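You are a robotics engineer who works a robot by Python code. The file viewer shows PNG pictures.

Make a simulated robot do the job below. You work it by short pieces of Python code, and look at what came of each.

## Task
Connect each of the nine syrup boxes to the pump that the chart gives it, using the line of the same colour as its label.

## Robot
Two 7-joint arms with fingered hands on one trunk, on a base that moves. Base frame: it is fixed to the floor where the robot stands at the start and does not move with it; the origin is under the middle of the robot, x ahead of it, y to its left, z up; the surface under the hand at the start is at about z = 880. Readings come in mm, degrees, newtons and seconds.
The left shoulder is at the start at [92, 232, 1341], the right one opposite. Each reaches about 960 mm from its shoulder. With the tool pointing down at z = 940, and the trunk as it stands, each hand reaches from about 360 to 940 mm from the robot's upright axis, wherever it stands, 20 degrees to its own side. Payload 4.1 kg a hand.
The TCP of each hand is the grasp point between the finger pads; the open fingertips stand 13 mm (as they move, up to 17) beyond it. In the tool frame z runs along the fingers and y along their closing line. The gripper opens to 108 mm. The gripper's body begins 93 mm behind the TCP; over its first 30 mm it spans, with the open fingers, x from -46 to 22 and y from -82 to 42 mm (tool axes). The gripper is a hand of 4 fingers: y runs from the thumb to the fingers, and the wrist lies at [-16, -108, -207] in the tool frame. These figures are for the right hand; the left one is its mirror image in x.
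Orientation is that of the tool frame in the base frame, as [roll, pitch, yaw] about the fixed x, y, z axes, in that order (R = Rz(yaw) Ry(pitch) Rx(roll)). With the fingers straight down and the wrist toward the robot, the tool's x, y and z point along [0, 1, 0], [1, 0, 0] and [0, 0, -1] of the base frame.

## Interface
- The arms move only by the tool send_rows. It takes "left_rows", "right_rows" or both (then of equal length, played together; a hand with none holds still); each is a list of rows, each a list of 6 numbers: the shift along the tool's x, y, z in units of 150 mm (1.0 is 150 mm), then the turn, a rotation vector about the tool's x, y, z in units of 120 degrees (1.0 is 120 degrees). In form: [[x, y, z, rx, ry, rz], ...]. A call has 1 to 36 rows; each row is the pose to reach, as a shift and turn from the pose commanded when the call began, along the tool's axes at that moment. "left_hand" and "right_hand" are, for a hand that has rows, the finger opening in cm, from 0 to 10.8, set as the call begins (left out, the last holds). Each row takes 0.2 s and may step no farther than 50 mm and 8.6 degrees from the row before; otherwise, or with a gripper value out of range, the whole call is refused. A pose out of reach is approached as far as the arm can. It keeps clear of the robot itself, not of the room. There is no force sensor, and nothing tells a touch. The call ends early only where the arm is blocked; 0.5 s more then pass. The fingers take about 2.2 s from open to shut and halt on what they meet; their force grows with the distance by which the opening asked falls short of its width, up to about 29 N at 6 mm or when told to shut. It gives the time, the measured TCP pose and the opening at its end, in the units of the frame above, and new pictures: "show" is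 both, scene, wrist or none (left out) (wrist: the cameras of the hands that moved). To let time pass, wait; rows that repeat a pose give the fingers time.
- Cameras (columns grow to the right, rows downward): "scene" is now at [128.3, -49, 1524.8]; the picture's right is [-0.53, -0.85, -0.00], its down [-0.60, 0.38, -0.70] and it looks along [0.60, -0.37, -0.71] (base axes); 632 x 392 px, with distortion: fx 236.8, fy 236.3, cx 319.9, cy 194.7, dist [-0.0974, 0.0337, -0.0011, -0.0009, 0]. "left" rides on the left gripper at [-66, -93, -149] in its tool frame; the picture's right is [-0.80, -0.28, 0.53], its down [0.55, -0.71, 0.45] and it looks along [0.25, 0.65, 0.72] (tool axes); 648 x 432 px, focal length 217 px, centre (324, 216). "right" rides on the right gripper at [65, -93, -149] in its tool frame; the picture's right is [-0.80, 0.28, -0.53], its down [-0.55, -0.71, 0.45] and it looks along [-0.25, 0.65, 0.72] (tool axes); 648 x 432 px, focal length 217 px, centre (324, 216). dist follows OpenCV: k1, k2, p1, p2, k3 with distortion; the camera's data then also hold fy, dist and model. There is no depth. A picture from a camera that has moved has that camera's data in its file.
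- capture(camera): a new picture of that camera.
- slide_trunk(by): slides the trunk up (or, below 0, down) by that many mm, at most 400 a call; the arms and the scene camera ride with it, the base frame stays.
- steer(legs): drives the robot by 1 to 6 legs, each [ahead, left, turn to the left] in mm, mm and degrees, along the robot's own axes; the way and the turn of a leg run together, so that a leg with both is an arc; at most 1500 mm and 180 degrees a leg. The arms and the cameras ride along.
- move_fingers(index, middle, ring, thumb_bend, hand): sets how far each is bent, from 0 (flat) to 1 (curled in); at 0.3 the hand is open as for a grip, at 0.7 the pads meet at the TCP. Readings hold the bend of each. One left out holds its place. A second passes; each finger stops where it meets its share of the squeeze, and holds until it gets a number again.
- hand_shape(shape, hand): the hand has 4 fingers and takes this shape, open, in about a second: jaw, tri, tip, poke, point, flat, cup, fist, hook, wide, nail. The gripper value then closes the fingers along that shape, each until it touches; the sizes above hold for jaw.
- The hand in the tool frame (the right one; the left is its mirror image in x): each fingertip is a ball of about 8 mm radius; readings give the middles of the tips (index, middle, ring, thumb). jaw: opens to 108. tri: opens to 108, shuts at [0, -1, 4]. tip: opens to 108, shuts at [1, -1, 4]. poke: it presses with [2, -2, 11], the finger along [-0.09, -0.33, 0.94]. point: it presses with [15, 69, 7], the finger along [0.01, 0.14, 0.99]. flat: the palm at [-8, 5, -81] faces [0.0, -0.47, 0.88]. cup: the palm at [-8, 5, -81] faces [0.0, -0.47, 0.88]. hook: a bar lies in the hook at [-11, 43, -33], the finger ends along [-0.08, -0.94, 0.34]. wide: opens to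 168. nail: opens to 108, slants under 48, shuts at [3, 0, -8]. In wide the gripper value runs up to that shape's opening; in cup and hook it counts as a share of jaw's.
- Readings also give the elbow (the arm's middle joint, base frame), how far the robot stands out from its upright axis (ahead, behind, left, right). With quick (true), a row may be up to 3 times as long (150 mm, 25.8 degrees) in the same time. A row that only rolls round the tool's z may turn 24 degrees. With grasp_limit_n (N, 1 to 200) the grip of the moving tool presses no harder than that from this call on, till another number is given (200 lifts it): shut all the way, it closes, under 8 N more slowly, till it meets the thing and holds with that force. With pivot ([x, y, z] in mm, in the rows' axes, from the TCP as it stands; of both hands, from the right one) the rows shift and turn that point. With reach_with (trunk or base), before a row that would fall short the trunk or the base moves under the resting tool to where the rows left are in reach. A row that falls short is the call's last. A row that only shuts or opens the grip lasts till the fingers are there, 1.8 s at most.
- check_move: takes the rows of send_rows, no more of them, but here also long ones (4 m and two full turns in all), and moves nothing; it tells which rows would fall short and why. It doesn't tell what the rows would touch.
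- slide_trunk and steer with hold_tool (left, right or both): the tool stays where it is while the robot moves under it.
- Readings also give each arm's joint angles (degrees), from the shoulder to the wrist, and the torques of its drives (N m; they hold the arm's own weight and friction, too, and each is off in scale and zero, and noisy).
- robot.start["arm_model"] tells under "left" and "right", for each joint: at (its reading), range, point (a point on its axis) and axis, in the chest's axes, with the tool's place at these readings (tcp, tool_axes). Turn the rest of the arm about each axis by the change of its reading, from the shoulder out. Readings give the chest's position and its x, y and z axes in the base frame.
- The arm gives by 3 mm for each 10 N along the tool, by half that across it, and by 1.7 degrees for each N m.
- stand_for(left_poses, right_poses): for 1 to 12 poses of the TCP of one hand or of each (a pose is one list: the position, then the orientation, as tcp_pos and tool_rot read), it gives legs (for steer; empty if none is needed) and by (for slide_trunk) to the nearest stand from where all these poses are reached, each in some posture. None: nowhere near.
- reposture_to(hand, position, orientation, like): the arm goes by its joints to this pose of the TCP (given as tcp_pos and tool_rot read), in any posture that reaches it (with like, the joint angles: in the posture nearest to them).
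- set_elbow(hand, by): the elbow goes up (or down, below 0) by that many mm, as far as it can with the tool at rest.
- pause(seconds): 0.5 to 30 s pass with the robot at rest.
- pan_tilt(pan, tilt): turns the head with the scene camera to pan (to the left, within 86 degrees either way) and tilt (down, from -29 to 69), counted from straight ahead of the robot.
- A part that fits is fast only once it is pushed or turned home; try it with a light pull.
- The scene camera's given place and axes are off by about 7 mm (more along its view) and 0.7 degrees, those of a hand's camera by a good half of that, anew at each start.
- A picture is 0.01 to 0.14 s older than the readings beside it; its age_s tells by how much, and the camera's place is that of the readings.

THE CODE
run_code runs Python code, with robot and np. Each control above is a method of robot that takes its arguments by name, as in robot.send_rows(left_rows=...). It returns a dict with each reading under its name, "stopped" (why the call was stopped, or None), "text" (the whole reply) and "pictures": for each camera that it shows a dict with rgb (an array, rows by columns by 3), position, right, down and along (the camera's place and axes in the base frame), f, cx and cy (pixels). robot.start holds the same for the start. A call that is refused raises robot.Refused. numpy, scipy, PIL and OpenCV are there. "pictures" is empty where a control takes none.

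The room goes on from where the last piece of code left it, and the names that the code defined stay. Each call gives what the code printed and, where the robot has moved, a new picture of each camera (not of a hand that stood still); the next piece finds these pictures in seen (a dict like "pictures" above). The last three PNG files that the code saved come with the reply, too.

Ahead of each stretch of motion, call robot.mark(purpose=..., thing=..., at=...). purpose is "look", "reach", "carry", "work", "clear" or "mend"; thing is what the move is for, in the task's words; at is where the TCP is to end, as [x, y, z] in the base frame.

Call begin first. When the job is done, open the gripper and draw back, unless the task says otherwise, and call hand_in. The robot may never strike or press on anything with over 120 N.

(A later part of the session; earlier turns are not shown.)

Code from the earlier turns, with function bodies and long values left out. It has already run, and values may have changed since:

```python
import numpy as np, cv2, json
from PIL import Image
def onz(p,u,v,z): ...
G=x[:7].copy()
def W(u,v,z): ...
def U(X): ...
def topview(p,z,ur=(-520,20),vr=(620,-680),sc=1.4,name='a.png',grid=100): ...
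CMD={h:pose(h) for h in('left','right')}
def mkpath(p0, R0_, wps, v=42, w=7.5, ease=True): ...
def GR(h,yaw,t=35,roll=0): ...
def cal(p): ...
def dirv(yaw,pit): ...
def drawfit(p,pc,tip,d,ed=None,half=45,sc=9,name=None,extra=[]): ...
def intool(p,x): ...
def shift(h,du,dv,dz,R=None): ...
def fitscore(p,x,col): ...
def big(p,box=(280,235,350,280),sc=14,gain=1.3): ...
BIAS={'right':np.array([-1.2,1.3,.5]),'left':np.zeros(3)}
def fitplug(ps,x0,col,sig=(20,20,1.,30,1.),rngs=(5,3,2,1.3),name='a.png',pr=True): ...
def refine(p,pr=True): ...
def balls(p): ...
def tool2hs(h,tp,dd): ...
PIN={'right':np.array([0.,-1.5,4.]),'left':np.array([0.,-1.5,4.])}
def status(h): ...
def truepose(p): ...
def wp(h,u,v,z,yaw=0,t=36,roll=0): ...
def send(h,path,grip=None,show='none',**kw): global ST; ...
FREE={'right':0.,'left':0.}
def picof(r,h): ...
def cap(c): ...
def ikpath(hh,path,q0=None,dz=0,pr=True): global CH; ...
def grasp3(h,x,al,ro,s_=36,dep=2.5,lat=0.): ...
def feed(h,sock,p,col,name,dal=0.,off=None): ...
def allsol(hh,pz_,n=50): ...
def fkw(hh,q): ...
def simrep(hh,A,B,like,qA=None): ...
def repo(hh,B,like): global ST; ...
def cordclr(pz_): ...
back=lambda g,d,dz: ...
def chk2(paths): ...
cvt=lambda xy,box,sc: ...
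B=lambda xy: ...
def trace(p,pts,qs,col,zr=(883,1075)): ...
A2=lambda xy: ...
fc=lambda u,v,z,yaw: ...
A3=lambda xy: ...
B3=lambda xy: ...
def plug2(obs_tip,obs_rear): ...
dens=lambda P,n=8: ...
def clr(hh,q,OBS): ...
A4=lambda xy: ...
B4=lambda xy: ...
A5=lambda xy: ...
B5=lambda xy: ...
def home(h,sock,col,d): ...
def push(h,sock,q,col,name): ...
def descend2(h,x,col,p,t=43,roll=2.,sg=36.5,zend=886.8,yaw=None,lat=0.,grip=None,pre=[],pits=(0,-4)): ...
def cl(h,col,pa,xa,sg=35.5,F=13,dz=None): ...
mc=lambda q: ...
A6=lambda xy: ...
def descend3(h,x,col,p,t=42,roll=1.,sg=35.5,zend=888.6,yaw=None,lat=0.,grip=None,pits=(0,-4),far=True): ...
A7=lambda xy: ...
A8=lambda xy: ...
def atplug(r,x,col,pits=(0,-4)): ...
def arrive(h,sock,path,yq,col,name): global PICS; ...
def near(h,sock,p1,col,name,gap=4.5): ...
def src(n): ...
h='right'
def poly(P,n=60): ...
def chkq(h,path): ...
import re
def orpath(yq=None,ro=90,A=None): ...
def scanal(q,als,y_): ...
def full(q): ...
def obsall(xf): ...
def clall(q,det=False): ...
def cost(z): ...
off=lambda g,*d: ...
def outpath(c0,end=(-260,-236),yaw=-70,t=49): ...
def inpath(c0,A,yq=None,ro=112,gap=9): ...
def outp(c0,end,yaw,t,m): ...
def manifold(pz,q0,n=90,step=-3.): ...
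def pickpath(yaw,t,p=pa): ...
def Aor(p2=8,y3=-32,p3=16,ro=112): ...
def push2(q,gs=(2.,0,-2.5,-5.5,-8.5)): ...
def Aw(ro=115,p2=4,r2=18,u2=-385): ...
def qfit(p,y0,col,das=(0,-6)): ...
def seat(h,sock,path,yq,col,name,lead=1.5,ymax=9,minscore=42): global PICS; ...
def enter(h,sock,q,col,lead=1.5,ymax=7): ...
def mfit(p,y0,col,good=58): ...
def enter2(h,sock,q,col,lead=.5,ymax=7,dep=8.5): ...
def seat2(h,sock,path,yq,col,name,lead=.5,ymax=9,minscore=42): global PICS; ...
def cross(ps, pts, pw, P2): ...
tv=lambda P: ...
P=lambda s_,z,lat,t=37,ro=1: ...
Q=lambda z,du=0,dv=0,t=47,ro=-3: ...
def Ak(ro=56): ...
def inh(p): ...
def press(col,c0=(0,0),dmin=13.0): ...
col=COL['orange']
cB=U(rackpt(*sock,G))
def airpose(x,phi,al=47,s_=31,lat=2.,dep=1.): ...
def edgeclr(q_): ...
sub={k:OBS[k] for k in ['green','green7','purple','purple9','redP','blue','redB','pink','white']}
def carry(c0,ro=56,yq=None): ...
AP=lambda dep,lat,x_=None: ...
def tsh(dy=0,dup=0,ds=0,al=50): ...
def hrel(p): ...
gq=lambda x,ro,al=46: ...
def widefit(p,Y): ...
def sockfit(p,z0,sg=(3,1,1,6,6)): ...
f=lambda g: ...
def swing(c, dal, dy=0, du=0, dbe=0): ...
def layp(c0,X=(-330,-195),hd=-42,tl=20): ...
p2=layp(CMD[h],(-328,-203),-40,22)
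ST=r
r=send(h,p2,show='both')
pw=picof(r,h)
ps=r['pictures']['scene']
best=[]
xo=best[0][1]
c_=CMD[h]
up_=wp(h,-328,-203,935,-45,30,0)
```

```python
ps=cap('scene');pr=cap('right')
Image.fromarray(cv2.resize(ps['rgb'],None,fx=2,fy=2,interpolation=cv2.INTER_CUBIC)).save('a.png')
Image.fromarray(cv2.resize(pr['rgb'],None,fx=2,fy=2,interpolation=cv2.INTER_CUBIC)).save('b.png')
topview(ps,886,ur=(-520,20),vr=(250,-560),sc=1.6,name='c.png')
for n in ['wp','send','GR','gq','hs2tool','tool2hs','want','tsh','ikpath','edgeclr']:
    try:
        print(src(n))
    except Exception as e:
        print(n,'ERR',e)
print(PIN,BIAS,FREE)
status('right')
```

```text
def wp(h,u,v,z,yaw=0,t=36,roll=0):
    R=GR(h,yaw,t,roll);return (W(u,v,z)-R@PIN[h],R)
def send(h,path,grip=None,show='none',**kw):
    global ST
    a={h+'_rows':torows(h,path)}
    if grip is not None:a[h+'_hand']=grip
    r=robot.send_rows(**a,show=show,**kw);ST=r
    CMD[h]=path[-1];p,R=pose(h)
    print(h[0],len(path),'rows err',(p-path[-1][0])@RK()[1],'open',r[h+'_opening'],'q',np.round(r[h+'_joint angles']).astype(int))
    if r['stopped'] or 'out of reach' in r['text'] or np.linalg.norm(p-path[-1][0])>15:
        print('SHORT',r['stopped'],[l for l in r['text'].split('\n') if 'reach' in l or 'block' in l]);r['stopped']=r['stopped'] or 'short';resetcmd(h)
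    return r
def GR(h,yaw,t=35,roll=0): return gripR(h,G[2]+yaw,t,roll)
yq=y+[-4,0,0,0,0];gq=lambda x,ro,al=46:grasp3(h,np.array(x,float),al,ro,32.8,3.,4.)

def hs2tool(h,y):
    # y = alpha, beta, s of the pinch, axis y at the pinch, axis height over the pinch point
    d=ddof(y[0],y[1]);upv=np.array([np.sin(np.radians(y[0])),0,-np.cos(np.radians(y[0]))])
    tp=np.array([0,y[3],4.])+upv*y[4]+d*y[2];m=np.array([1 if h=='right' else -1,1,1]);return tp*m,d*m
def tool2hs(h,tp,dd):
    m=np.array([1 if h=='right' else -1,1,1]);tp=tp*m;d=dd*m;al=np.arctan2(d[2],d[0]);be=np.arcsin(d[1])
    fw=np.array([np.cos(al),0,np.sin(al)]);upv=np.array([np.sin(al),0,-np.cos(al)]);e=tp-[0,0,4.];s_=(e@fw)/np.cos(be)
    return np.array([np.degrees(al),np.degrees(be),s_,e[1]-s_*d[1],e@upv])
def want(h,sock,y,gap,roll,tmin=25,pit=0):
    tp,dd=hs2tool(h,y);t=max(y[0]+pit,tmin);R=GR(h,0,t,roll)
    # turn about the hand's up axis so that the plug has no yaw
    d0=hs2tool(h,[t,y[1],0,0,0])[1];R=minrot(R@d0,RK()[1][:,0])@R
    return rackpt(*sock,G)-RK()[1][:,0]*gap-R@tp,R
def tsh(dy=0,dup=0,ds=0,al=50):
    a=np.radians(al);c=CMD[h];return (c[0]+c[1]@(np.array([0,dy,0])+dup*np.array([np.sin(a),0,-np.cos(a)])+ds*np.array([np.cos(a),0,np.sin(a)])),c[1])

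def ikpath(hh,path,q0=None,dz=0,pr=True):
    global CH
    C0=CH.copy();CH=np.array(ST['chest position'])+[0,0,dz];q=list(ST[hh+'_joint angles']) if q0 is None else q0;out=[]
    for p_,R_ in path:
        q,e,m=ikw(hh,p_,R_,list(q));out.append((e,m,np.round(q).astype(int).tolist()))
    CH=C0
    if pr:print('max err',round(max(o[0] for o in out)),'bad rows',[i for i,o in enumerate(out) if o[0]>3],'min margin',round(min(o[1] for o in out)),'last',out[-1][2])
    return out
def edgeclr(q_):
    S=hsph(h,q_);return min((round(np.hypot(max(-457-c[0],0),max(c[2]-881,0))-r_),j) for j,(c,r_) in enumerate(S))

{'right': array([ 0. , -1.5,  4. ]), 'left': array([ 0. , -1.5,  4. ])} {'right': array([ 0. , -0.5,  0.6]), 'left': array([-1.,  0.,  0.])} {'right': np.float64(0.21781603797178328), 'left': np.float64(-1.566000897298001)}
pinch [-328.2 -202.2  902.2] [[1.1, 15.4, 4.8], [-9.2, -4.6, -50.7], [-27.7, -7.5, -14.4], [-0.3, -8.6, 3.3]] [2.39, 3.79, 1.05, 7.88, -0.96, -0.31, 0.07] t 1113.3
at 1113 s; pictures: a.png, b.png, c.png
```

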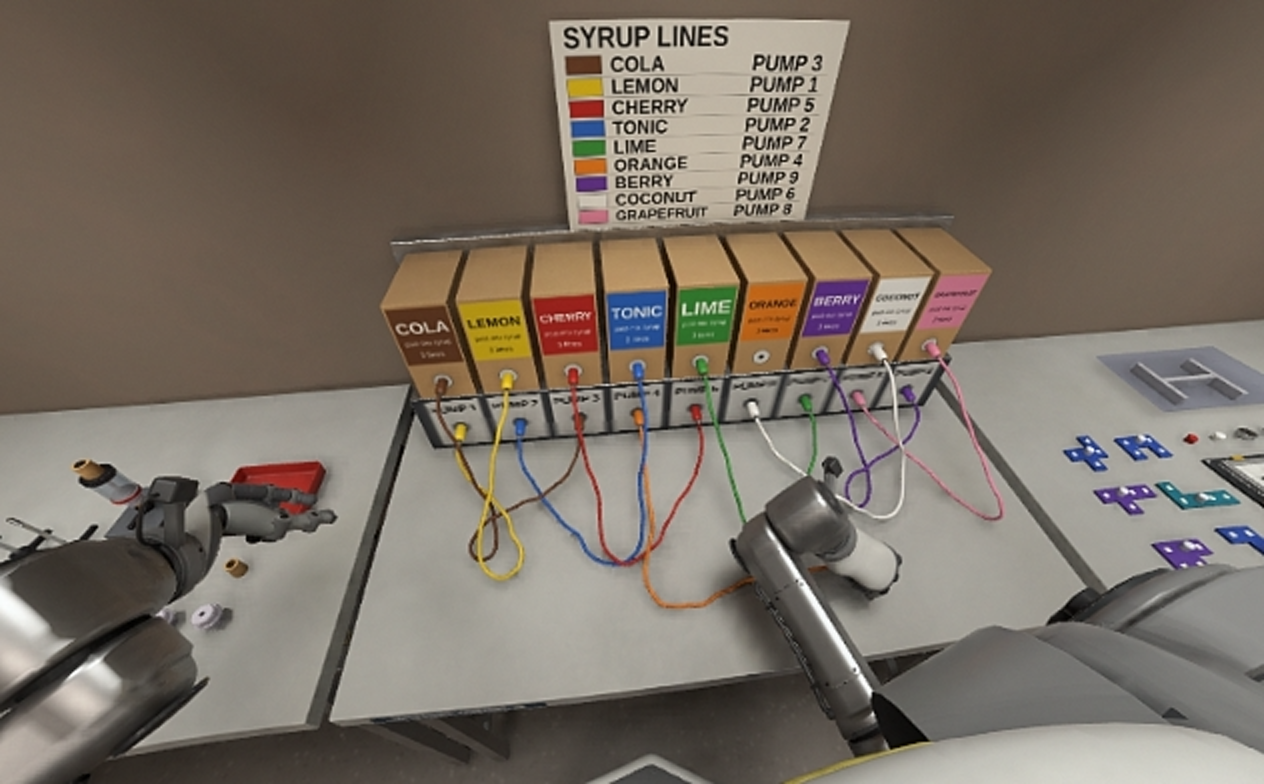

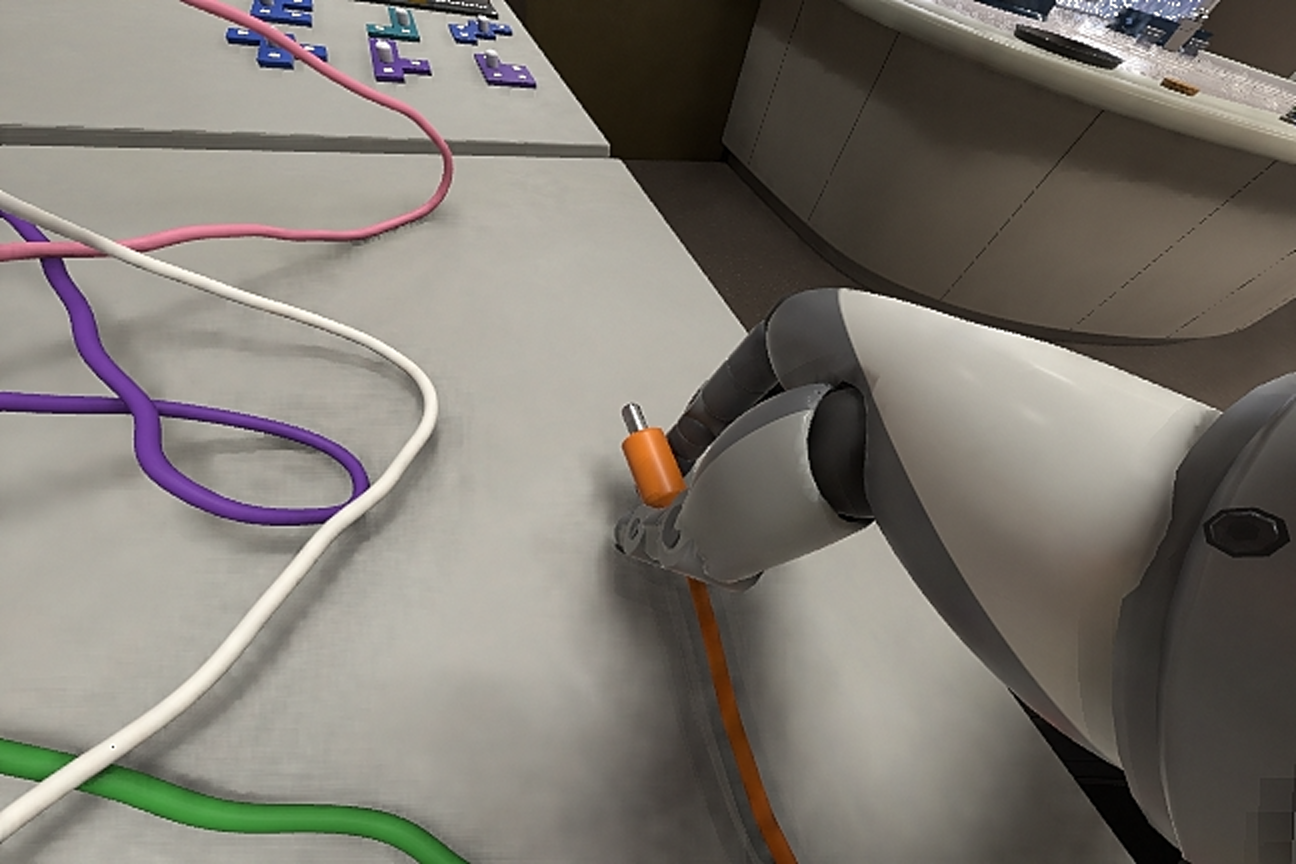

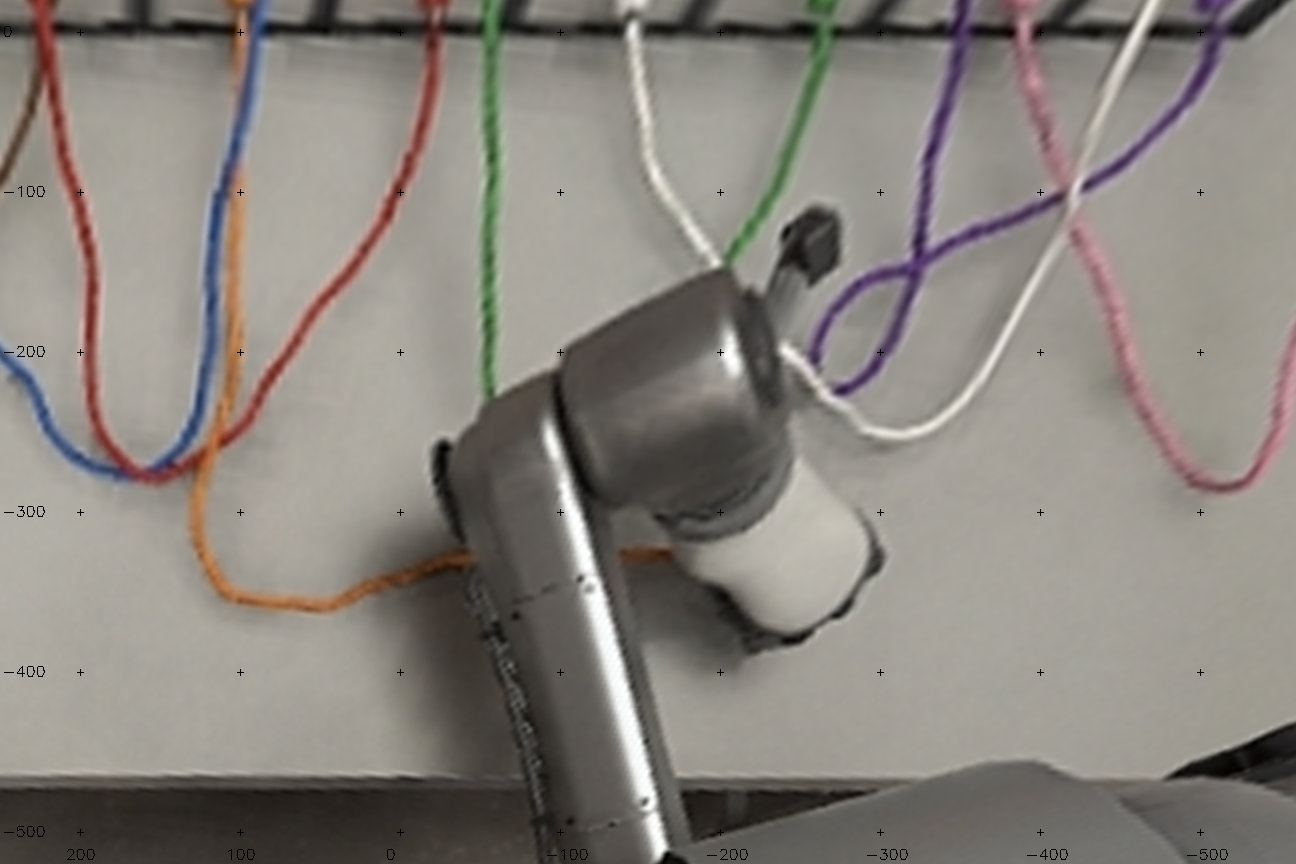

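```python
am=robot.start['arm_model']
print(am['right']);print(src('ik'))
print(ST['chest position'],ST['left_joint angles'],ST['right_joint angles'])
for dz in (15,0,-50,-100,-150,-200):
    for hd in (-88,):
        print('dz',dz,end=' ');ikpath('right',[wp('right',-325,-205,893,hd,47,-3)],dz=dz)
```

```text
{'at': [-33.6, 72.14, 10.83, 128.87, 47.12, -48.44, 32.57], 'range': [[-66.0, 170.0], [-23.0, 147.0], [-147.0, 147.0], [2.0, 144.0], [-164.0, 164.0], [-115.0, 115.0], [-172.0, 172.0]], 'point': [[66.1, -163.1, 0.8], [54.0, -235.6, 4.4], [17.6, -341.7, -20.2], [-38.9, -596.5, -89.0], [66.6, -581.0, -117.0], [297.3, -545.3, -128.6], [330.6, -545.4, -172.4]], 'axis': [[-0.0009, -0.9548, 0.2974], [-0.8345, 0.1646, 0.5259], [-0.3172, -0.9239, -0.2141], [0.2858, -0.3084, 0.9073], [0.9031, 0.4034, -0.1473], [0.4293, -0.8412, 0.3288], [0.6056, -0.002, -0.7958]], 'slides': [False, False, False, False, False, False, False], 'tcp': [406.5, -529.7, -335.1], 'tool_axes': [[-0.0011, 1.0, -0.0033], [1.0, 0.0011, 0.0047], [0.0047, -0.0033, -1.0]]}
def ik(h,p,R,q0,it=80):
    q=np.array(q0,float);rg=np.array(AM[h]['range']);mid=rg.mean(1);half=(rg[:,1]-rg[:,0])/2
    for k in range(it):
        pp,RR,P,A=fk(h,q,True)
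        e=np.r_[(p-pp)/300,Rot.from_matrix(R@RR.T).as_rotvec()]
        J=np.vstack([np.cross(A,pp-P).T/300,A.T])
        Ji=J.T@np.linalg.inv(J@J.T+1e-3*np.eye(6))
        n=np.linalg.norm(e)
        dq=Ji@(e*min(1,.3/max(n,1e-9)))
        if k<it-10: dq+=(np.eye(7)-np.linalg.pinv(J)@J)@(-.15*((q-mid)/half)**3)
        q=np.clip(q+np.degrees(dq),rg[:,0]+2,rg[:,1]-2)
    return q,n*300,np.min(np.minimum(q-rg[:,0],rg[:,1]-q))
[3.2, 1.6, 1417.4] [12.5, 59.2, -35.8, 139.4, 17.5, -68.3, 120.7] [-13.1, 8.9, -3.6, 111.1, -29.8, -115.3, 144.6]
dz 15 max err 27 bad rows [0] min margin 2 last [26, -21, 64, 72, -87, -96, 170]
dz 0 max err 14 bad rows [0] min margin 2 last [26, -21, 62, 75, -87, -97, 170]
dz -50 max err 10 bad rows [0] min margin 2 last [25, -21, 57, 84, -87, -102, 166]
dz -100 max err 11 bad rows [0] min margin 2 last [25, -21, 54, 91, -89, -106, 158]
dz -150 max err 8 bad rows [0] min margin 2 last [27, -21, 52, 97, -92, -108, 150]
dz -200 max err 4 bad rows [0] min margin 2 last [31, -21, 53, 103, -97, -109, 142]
at 1113 s; pictures: none, as the robot has not moved
```

```python
hh='left'
for hd in (-88,-75):
  for t in (44,47):
    ikpath(hh,[wp(hh,-325,-200,893,hd,t,-3)])
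h_old=h;h='left'
for ro in (0,15,30,45,56,70):
    q_=grasp3('left',np.array([*(cB-[5,0,0]),0,0]),46,ro,32.8,3.,4.)
    print(ro,end=' ');o=ikpath('left',[q_]);
    print(chkq('left',[q_]))
h=h_old
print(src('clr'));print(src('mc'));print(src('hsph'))
```

```text
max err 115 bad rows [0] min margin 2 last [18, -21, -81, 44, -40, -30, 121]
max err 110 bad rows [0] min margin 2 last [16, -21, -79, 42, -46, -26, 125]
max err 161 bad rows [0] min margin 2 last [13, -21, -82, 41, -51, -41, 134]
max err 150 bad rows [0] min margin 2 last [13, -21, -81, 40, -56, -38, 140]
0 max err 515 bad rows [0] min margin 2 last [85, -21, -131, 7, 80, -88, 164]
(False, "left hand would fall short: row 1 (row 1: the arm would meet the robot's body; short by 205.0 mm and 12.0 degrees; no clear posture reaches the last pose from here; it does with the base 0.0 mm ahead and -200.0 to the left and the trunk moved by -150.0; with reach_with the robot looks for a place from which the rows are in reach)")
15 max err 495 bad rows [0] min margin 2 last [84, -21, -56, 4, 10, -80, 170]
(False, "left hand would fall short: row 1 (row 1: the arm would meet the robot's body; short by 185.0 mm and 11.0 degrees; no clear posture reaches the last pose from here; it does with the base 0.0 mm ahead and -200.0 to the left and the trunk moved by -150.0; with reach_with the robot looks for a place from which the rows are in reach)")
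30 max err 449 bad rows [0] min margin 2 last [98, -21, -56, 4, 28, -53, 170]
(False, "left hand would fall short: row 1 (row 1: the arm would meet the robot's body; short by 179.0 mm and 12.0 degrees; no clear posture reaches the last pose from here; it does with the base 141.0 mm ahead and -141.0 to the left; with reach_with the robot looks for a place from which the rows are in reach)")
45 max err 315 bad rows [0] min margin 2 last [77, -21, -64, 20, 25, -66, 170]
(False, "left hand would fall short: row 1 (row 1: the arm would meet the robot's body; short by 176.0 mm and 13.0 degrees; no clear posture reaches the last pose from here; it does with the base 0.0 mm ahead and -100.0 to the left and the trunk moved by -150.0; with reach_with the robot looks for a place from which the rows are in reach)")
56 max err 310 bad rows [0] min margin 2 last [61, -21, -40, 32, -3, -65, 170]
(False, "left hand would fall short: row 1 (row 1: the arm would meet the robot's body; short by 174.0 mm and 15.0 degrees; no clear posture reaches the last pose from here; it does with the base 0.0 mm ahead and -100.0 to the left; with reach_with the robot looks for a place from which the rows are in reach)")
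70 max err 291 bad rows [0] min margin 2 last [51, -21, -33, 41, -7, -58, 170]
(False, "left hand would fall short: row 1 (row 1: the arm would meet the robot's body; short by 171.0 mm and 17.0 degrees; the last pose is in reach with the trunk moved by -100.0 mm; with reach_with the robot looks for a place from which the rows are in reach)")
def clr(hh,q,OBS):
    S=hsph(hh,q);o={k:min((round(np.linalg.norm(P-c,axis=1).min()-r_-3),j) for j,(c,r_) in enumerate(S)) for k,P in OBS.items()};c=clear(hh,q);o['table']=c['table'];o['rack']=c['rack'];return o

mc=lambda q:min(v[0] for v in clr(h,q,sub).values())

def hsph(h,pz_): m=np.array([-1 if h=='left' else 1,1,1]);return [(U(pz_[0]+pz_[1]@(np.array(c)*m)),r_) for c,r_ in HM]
at 1113 s; pictures: scene
```

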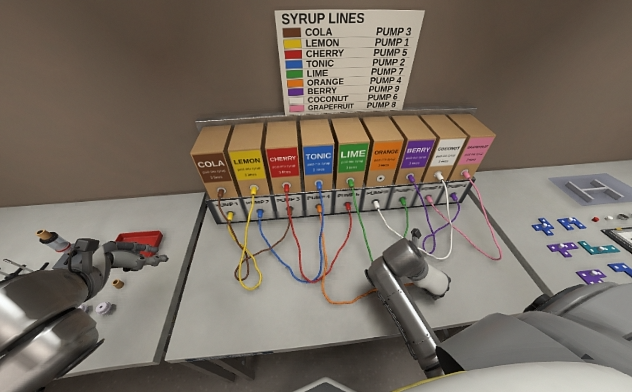

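```python
h='right'
print(U(np.array([0,0,900.])),G)
for (u,v) in [(-325,-215),(-305,-212),(-290,-210),(-280,-208)]:
    for t in (44,47):
        res=[]
        for hd in (-55,-62,-68,-74,-80,-86):
            q_=wp(h,u,v,893,hd,t,-3)
            ok=chkq(h,[q_])[0]
            res.append((hd,ok,mc(q_)))
        print(u,v,t,res)
print({k:np.round(P[::max(1,len(P)//8)]).astype(int).tolist() for k,P in sub.items()})
```

```text
[-752.2  167.5  900. ] [ 681.4 -359.9  -15.3  111.9  941.1 1060.8    0.6]
-325 -215 44 [(-55, True, 4), (-62, True, 4), (-68, True, 4), (-74, True, 4), (-80, True, 4), (-86, True, 4)]
-325 -215 47 [(-55, True, 4), (-62, True, 4), (-68, True, 4), (-74, True, 4), (-80, True, 4), (-86, False, 3)]
-305 -212 44 [(-55, True, 4), (-62, True, 4), (-68, True, 4), (-74, True, 4), (-80, True, 4), (-86, True, 3)]
-305 -212 47 [(-55, True, 4), (-62, True, 4), (-68, True, 4), (-74, True, 4), (-80, True, -3), (-86, False, -7)]
-290 -210 44 [(-55, True, 4), (-62, True, 4), (-68, True, 4), (-74, True, 4), (-80, True, -3), (-86, True, -4)]
-290 -210 47 [(-55, True, 4), (-62, True, 4), (-68, True, 4), (-74, True, -3), (-80, True, -12), (-86, False, -14)]
-280 -208 44 [(-55, True, 4), (-62, True, 4), (-68, True, 4), (-74, True, -2), (-80, True, -8), (-86, True, -8)]
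-280 -208 47 [(-55, True, 4), (-62, True, 4), (-68, True, 3), (-74, True, -9), (-80, True, -17), (-86, False, -18)]
{'green': [[-10, 0, 1061], [-46, 3, 1058], [-89, 3, 1048], [-123, 1, 1030], [-156, -5, 1009], [-187, -12, 987], [-216, -20, 963], [-246, -31, 938]], 'green7': [[-10, -224, 941], [-50, -221, 937], [-86, -214, 929], [-119, -196, 914], [-153, -178, 903], [-187, -159, 893], [-220, -139, 888], [-250, -114, 887], [-278, -85, 886]], 'purple': [[-10, -224, 1061], [-67, -225, 1052], [-104, -236, 1006], [-118, -260, 954], [-148, -282, 910], [-202, -274, 890], [-200, -229, 901], [-156, -258, 907]], 'purple9': [[-10, -448, 941], [-46, -447, 940], [-69, -442, 939], [-92, -430, 935], [-103, -407, 932], [-114, -383, 929], [-124, -347, 926], [-130, -316, 921]], 'redP': [[-10, 0, 941], [-39, 0, 939], [-60, 0, 938], [-100, 6, 925], [-130, 10, 915], [-170, 44, 902], [-200, 70, 893], [-229, 90, 891]], 'blue': [[-10, 112, 1061], [-46, 112, 1060], [-89, 115, 1051], [-123, 118, 1029], [-151, 120, 997], [-186, 124, 961], [-226, 129, 926], [-258, 139, 903]], 'redB': [[-10, 224, 1061], [-63, 221, 1048], [-93, 219, 1035], [-115, 217, 1015], [-127, 212, 994], [-140, 207, 975], [-157, 198, 959], [-173, 192, 948]], 'pink': [[-10, -336, 941], [-89, -354, 933], [-157, -389, 911], [-226, -431, 892], [-279, -492, 893], [-226, -498, 943], [-172, -471, 998], [-109, -450, 1044], [-30, -448, 1061]], 'white': [[-10, -112, 941], [-90, -121, 933], [-153, -165, 907], [-206, -225, 894], [-247, -293, 892], [-202, -326, 940], [-147, -331, 1002], [-86, -335, 1053]]}
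at 1113 s; pictures: scene
```

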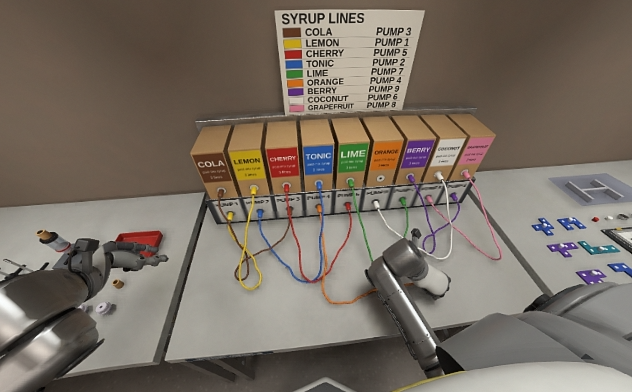

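```python
tgt=shift(h,27,-3,2)
path=mkpath(*CMD[h],[tgt],v=14)
ok=chkq(h,path);print(ok,len(path))
if ok[0]:
    robot.mark(purpose='mend',thing='orange line: turn its free plug toward the rack and lay it down',at=list(map(float,tgt[0])))
    r=send(h,path,show='both');pa=picof(r,h);refine(pa,False)
    x0=fitplug([pa],np.array([-302,-243,925,-78,13.]),col,sig=(20,20,20,30,30),rngs=(8,5,4,2.5,1.3),name=None,pr=False);print(x0)
    Image.fromarray(drawfit(pa,cal(pa),W(*x0[:3]),dirv(*x0[3:]),half=50,sc=7,extra=balls(pa))).save('a.png')
    status(h)
```

```text
(True, 'every row is in reach') 4
r 4 rows err [ 1.1 -1.   1.3] open 9.3 q [  -9   10   -2  108  -29 -115  144]
[-306.  -246.4  926.1  -87.3   12.3]
pinch [-299.9 -207.   903.9] [[1.1, 15.4, 4.8], [-9.2, -4.6, -50.7], [-27.7, -7.5, -14.4], [-0.3, -8.6, 3.3]] [3.06, 4.54, 1.1, 8.08, -1.01, -0.3, 0.2] t 1114.6
at 1115 s; pictures: scene, right, a.png
```

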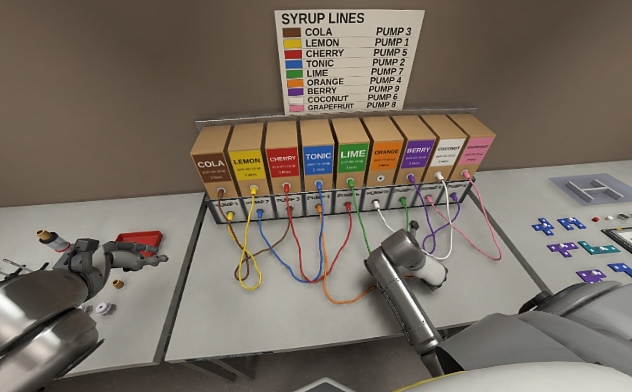

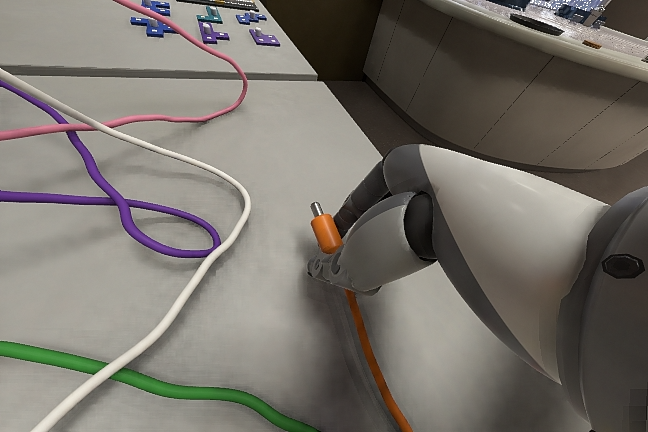

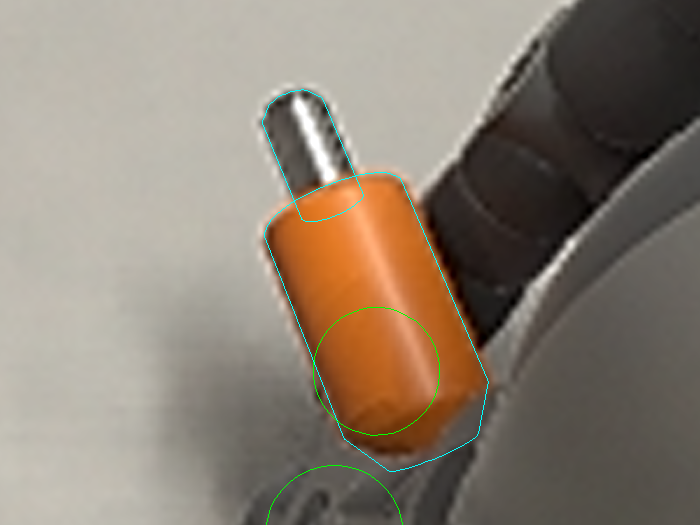

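```python
tgt=wp(h,-306,-232,902,-20,22,2)
path=mkpath(*CMD[h],[tgt],v=14,w=5)
ok=chkq(h,path);print(ok,len(path),min(mc(q_) for q_ in path),clr(h,tgt,sub))
if ok[0] and min(mc(q_) for q_ in path)>0:
    robot.mark(purpose='mend',thing='orange line: turn its free plug toward the rack and lay it down',at=list(map(float,tgt[0])))
    r=send(h,path,show='both');pa=picof(r,h);refine(pa,False)
    x0=fitplug([pa],np.array([-298,-270,925,-70,13.]),col,sig=(20,20,20,30,30),rngs=(8,5,4,2.5,1.3),name=None,pr=False);print(x0)
    Image.fromarray(drawfit(pa,cal(pa),W(*x0[:3]),dirv(*x0[3:]),half=50,sc=7,extra=balls(pa))).save('a.png')
    topview(pa,884,ur=(-440,-140),vr=(60,-400),sc=2.5,name='b.png',grid=50)
    status(h)
```

```text
(True, 'every row is in reach') 6 12 {'green': (126, 3), 'green7': (90, 2), 'purple': (82, 0), 'purple9': (167, 0), 'redP': (237, 18), 'blue': (264, 17), 'redB': (321, 17), 'pink': (182, 6), 'white': (64, 5), 'table': (12, 5), 'rack': (246, 18)}
r 6 rows err [ 1.2 -1.4  1.8] open 9.3 q [ -18   14   -3  114  -27 -101  130]
[-296.1 -272.3  925.9  -68.2   12.1]
pinch [-304.8 -233.4  903.8] [[1.1, 15.4, 4.8], [-9.2, -4.6, -50.7], [-27.7, -7.5, -14.4], [-0.3, -8.6, 3.3]] [0.51, 4.92, 1.82, 8.23, -0.99, -0.14, 0.17] t 1116.3
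at 1116 s; pictures: scene, right, a.png, b.png
```

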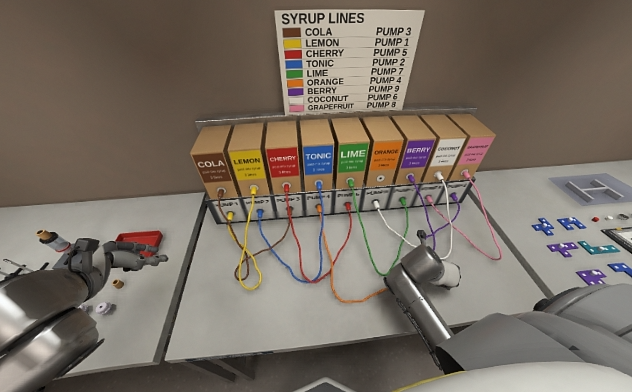

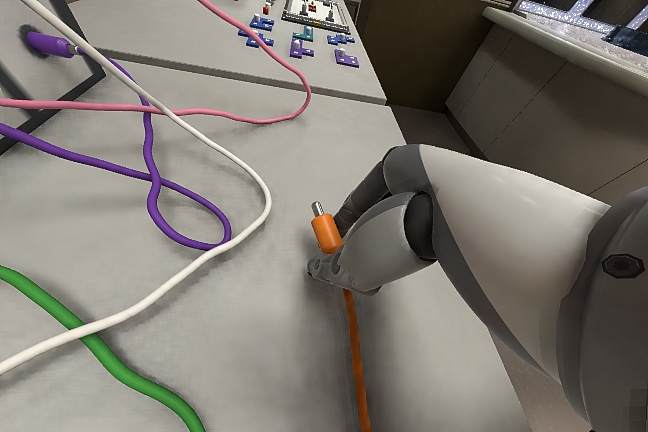

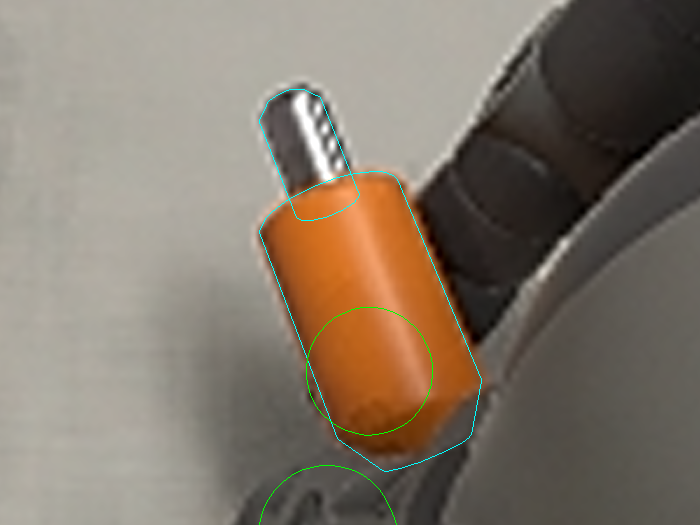

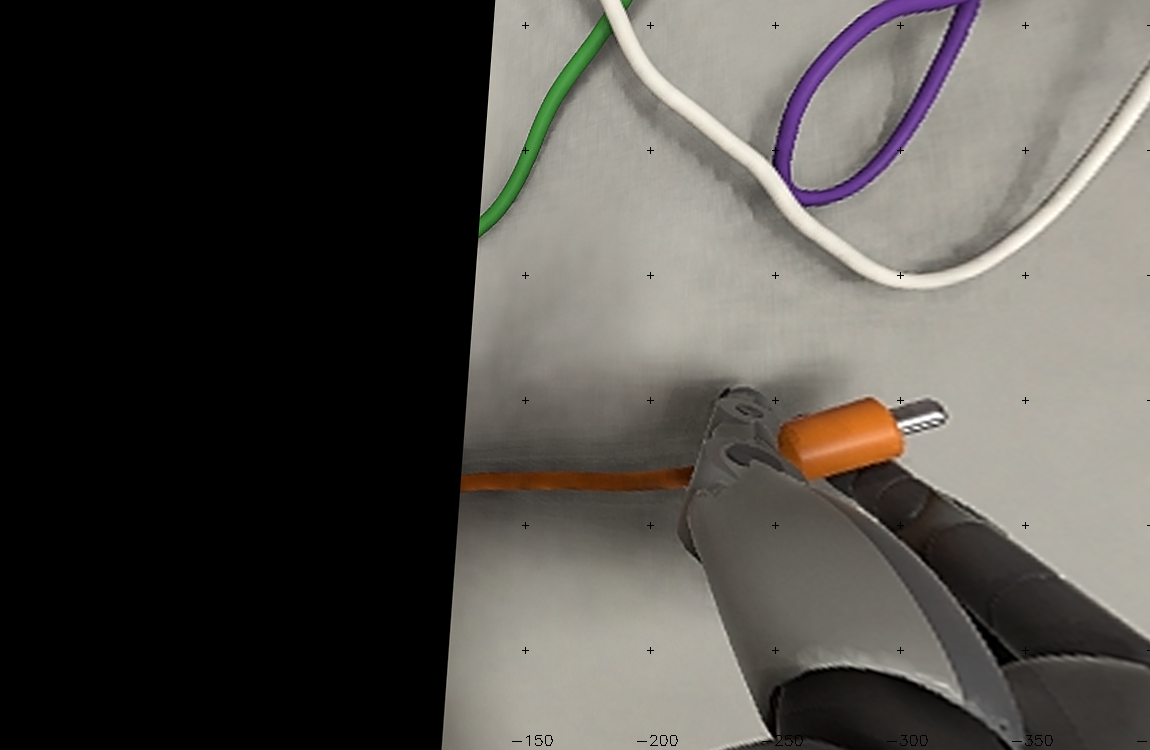

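```python
robot.mark(purpose='mend',thing='orange line: lay its free plug on the table for a fresh grip',at=list(map(float,CMD[h][0])))
ST=robot.move_fingers(hand=h,thumb_bend=.55);print(ST[h+'_bend'],ST[h+'_fingertips'])
pa=cap(h);refine(pa,False)
topview(pa,889.7,ur=(-440,-140),vr=(-80,-400),sc=2.5,name='b.png',grid=50);status(h)
```

```text
[0.64, 0.93, 0.77, 0.55] [[1.1, 15.4, 4.8], [-9.2, -4.6, -50.7], [-27.7, -7.5, -14.4], [-2.2, -28.2, 3.1]]
pinch [-305.  -233.6  903.4] [[1.1, 15.4, 4.8], [-9.2, -4.6, -50.7], [-27.7, -7.5, -14.4], [-2.2, -28.2, 3.1]] [1.07, 4.49, 1.52, 7.96, -1.03, -0.14, 0.09] t 1117.5
at 1118 s; pictures: scene, right, b.png
```

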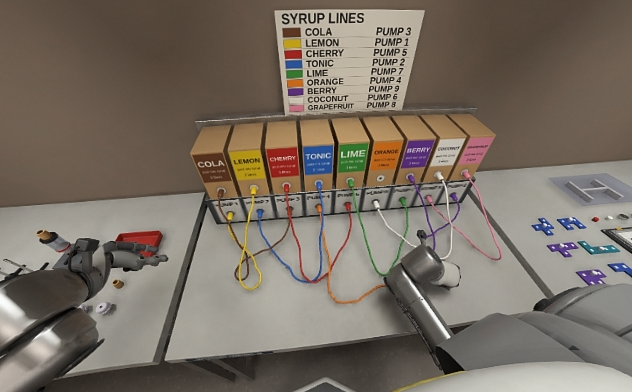

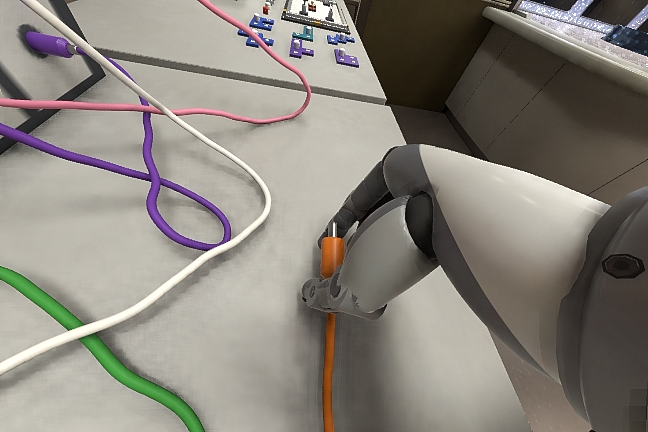

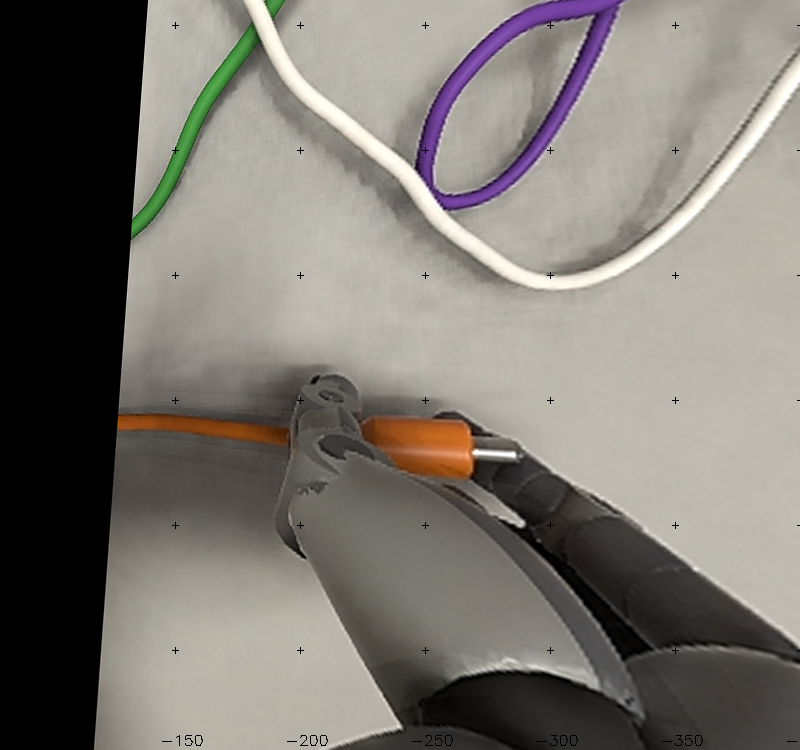

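```python
best=[]
for z0,p0 in ((900,15),(910,30),(915,40)):
    x0=fitplug([pa],np.array([-312,-268,z0,-88,p0*1.]),col,sig=(20,20,20,30,30),rngs=(8,5,4,2.5,1.3),name=None,pr=False);print(x0)
Image.fromarray(drawfit(pa,cal(pa),W(*x0[:3]),dirv(*x0[3:]),half=50,sc=7,extra=balls(pa))).save('a.png')
t_,R_=truepose(pa)
print([np.round(U(t_+R_@tp),1) for tp in pa['tips']])
```

```text
[-309.9 -254.9  920.1  -89.1    1.5]
[-309.8 -255.5  920.7  -88.2    4.8]
[-310.7 -257.8  921.4  -88.8   15.6]
[array([-309.9, -249. ,  902.1]), array([-332.4, -221.3,  950.2]), array([-334.1, -216.2,  909.7]), array([-298.6, -206.8,  903.8])]
at 1118 s; pictures: a.png
```

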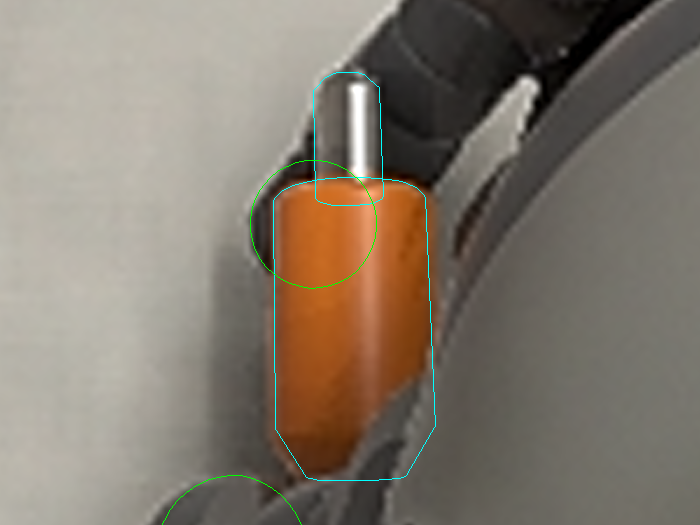

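```python
import io,contextlib
def ike(q_,dz=0,q0=(15,-10,45,85,-70,-100,160)):
    o=ikpath(h,[q_]*3,q0=list(q0),dz=dz,pr=False)[-1];return round(o[0],1),o[2]
for (u,v) in [(-313,-230),(-313,-255),(-313,-275),(-313,-295)]:
    for hd in (-82,-88,-94):
        print(u,v,hd,[(t,ro,ike(wp(h,u,v,893,hd,t,ro))[0],int(chkq(h,[wp(h,u,v,893,hd,t,ro)])[0])) for t in (44,47) for ro in (-3,3)],ike(wp(h,u,v,893,hd,47,-3))[1],mc(wp(h,u,v,893,hd,47,-3)))
```

```text
-313 -230 -82 [(44, -3, np.float64(0.0), 1), (44, 3, np.float64(2.3), 1), (47, -3, np.float64(0.0), 1), (47, 3, np.float64(0.0), 1)] [22, -19, 57, 76, -85, -95, 169] 4
-313 -230 -88 [(44, -3, np.float64(0.0), 1), (44, 3, np.float64(0.0), 0), (47, -3, np.float64(9.4), 0), (47, 3, np.float64(15.1), 0)] [28, -18, 65, 73, -87, -96, 170] 4
-313 -230 -94 [(44, -3, np.float64(10.7), 0), (44, 3, np.float64(15.2), 0), (47, -3, np.float64(28.2), 0), (47, 3, np.float64(34.1), 0)] [32, -16, 72, 69, -89, -97, 170] 4
-313 -255 -82 [(44, -3, np.float64(0.0), 1), (44, 3, np.float64(0.0), 1), (47, -3, np.float64(0.0), 1), (47, 3, np.float64(0.0), 1)] [23, -17, 59, 76, -85, -93, 167] 4
-313 -255 -88 [(44, -3, np.float64(0.0), 1), (44, 3, np.float64(0.0), 1), (47, -3, np.float64(0.5), 1), (47, 3, np.float64(5.4), 0)] [28, -16, 66, 72, -87, -94, 170] 4
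-313 -255 -94 [(44, -3, np.float64(1.9), 1), (44, 3, np.float64(5.7), 0), (47, -3, np.float64(19.5), 0), (47, 3, np.float64(24.7), 0)] [32, -14, 73, 69, -89, -96, 170] 4
-313 -275 -82 [(44, -3, np.float64(0.0), 1), (44, 3, np.float64(0.0), 1), (47, -3, np.float64(0.0), 1), (47, 3, np.float64(0.0), 1)] [23, -16, 61, 76, -85, -91, 165] 4
-313 -275 -88 [(44, -3, np.float64(0.0), 1), (44, 3, np.float64(0.0), 1), (47, -3, np.float64(0.0), 1), (47, 3, np.float64(0.0), 1)] [28, -14, 68, 72, -87, -93, 169] 4
-313 -275 -94 [(44, -3, np.float64(0.0), 1), (44, 3, np.float64(0.0), 1), (47, -3, np.float64(13.3), 1), (47, 3, np.float64(17.8), 0)] [32, -12, 74, 68, -89, -95, 170] 4
-313 -295 -82 [(44, -3, np.float64(0.0), 1), (44, 3, np.float64(0.0), 1), (47, -3, np.float64(0.0), 1), (47, 3, np.float64(0.0), 1)] [23, -14, 63, 75, -84, -89, 164] 4
-313 -295 -88 [(44, -3, np.float64(0.0), 1), (44, 3, np.float64(0.0), 1), (47, -3, np.float64(0.0), 1), (47, 3, np.float64(0.0), 1)] [28, -12, 69, 71, -87, -92, 168] 4
-313 -295 -94 [(44, -3, np.float64(0.0), 1), (44, 3, np.float64(0.0), 1), (47, -3, np.float64(7.6), 1), (47, 3, np.float64(11.5), 1)] [32, -10, 74, 67, -88, -94, 170] 4
at 1118 s; pictures: scene
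```

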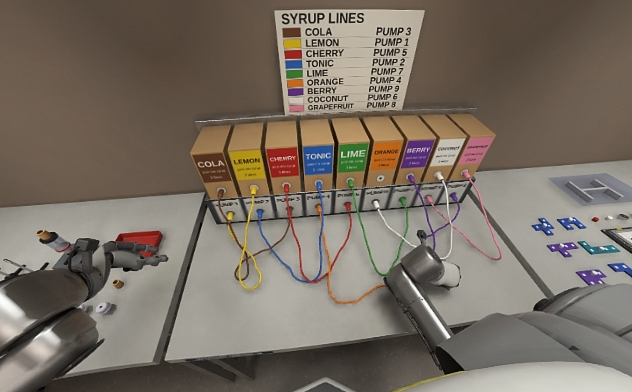

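```python
ti=np.array([1.1,15.4,4.8])
def ixp(u,v,z,hd,t,ro):
    R=GR(h,hd,t,ro);return (W(u,v,z)-R@ti,R)
print(U(CMD[h][0]+CMD[h][1]@ti))
i0=U(CMD[h][0]+CMD[h][1]@ti)
hov=wp(h,-309,-232,912,-82,45,-3)
wps=[ixp(i0[0]+1,i0[1]-10,i0[2]+1,-42,23,1),ixp(i0[0],i0[1]-24,i0[2]+3,-56,26,0),ixp(i0[0]-14,i0[1]-14,i0[2]+9,-70,35,-2),hov]
path=mkpath(*CMD[h],wps,v=16,w=7)
ok=chkq(h,path);print(ok,len(path),[mc(q_) for q_ in path]);ikpath(h,path)
for q_ in path: print(np.round(U(q_[0]+q_[1]@ti)),np.round(U(q_[0]+q_[1]@np.array([-2.2,-28.2,3.1]))))
```

```text
[-310.5 -248.3  901.1]
(True, 'every row is in reach') 12 [12, 12, 13, 13, 14, 15, 17, 19, 21, 22, 22, 23]
max err 0 bad rows [] min margin 3 last [24, -20, 59, 80, -85, -95, 163]
[-310. -249.  901.] [-297. -207.  903.]
[-310. -251.  901.] [-293. -210.  903.]
[-310. -254.  902.] [-288. -216.  903.]
[-310. -258.  902.] [-283. -223.  903.]
[-309. -265.  903.] [-279. -233.  903.]
[-310. -272.  904.] [-277. -244.  904.]
[-314. -271.  906.] [-278. -246.  905.]
[-321. -267.  909.] [-283. -246.  907.]
[-325. -260.  911.] [-285. -243.  908.]
[-326. -250.  912.] [-285. -236.  909.]
[-326. -241.  913.] [-284. -230.  910.]
[-326. -236.  913.] [-283. -226.  910.]
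at 1118 s; pictures: scene
```

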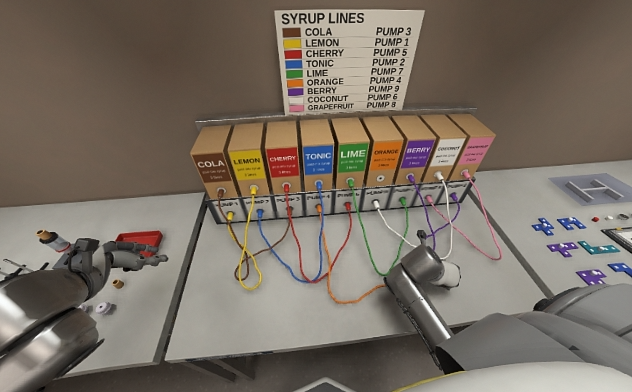

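```python
robot.mark(purpose='mend',thing='orange line: lay its free plug on the table for a fresh grip',at=list(map(float,hov[0])))
ST=robot.move_fingers(hand=h,ring=0);print(ST[h+'_bend'],ST[h+'_fingertips'])
r=send(h,path[:6],show='wrist');print(r[h+'_bend'],r[h+'_fingertips'])
pa=picof(r,h);refine(pa,False)
topview(pa,889.7,ur=(-440,-140),vr=(-80,-400),sc=2.5,name='b.png',grid=50);status(h)
```

```text
[0.64, 0.93, 0.65, 0.55] [[1.1, 15.4, 4.8], [-9.2, -4.6, -50.7], [-30.3, 14.7, 0.3], [-2.2, -28.2, 3.1]]
r 6 rows err [ 0.5 -0.8  1.6] open 28.9 q [  -4    7   10   99  -34 -115  147]
[0.64, 0.93, 0.26, 0.55] [[1.1, 15.4, 4.8], [-9.2, -4.6, -50.7], [-31.9, 69.3, -1.1], [-2.2, -28.2, 3.1]]
pinch [-296.5 -261.9  905.7] [[1.1, 15.4, 4.8], [-9.2, -4.6, -50.7], [-31.9, 69.3, -1.1], [-2.2, -28.2, 3.1]] [4.2, 4.83, 0.48, 8.46, -1.03, -0.56, 0.01] t 1121.3
at 1121 s; pictures: scene, right, b.png
```

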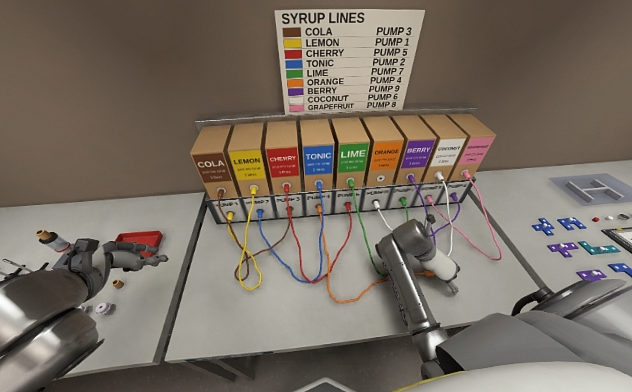

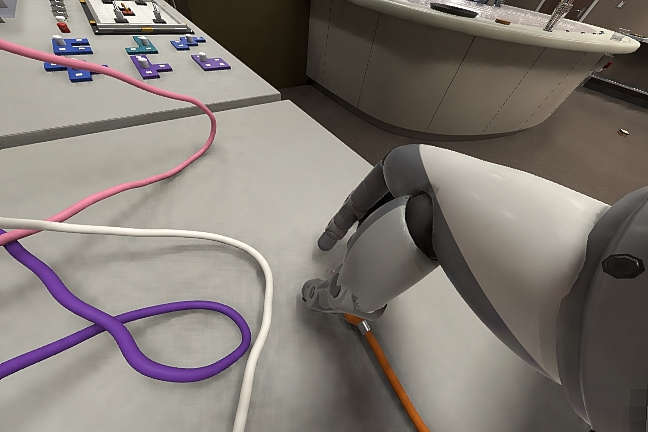

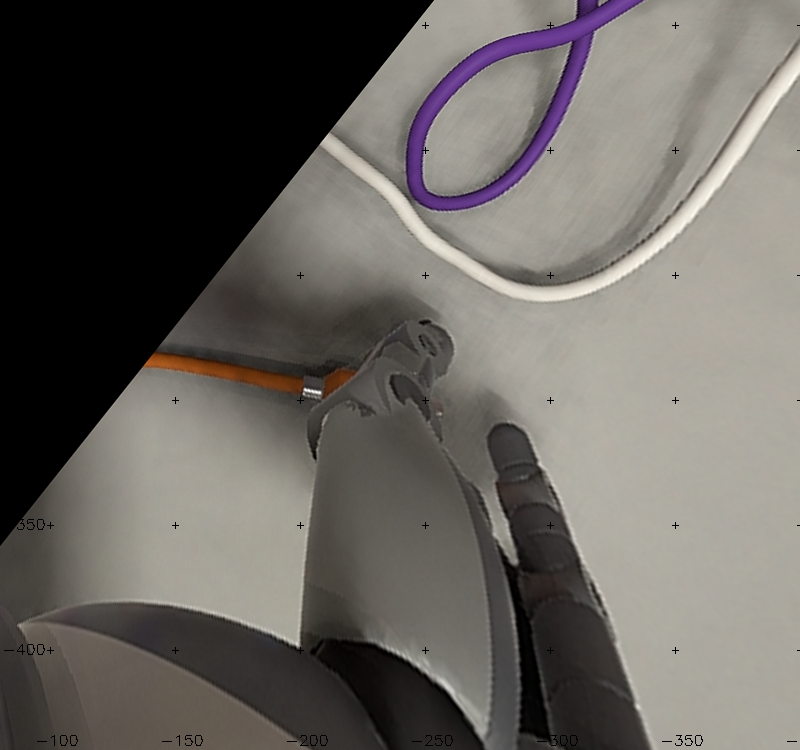

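```python
hov=wp(h,-303,-228,909,-79,46,-3)
wps=[ixp(-320,-262,909,-68,35,-2),hov]
path=mkpath(*CMD[h],wps,v=16,w=7)
ok=chkq(h,path);print(ok,len(path),[mc(q_) for q_ in path],clr(h,wp(h,-284,-224,893,-78,47,-3),sub))
if ok[0]:
    robot.mark(purpose='reach',thing='free plug of the orange line',at=list(map(float,hov[0])))
    r=send(h,path,show='both');print(r[h+'_bend'],r[h+'_fingertips'])
    pa,xa=atplug(r,np.array([-303,-256,889.7,-99,0.]),col)
    topview(pa,889.7,ur=(-440,-140),vr=(-80,-400),sc=2.5,name='b.png',grid=50);status(h)
```

```text
(True, 'every row is in reach') 7 [16, 18, 19, 19, 20, 20, 19] {'green': (-6, 17), 'green7': (32, 3), 'purple': (42, 1), 'purple9': (130, 1), 'redP': (86, 17), 'blue': (117, 17), 'redB': (188, 17), 'pink': (190, 0), 'white': (36, 0), 'table': (4, 0), 'rack': (158, 17)}
r 7 rows err [-0.  -0.7  1.1] open 28.9 q [   7   -6   22   82  -60 -116  171]
[0.64, 0.93, 0.0, 0.51] [[1.1, 15.4, 4.8], [-9.2, -4.6, -50.7], [-34.4, 104.8, -25.8], [-2.2, -28.2, 3.1]]
[(0, 54), (-4, 52)]
plug [-301.9 -252.5  889.7  -99.5   -0. ] in hand [ 47.3  20.5  27.5  -7.6 -19.5]
by size [ 48.3  20.7  28.2  -7.6 -19.7]
pinch [-303.  -228.7  910.2] [[1.1, 15.4, 4.8], [-9.2, -4.6, -50.7], [-34.4, 104.8, -25.8], [-2.2, -28.2, 3.1]] [7.55, 2.66, -1.84, 7.28, -0.97, -0.71, 0.05] t 1123.2
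at 1123 s; pictures: scene, right, a.png, b.png
```

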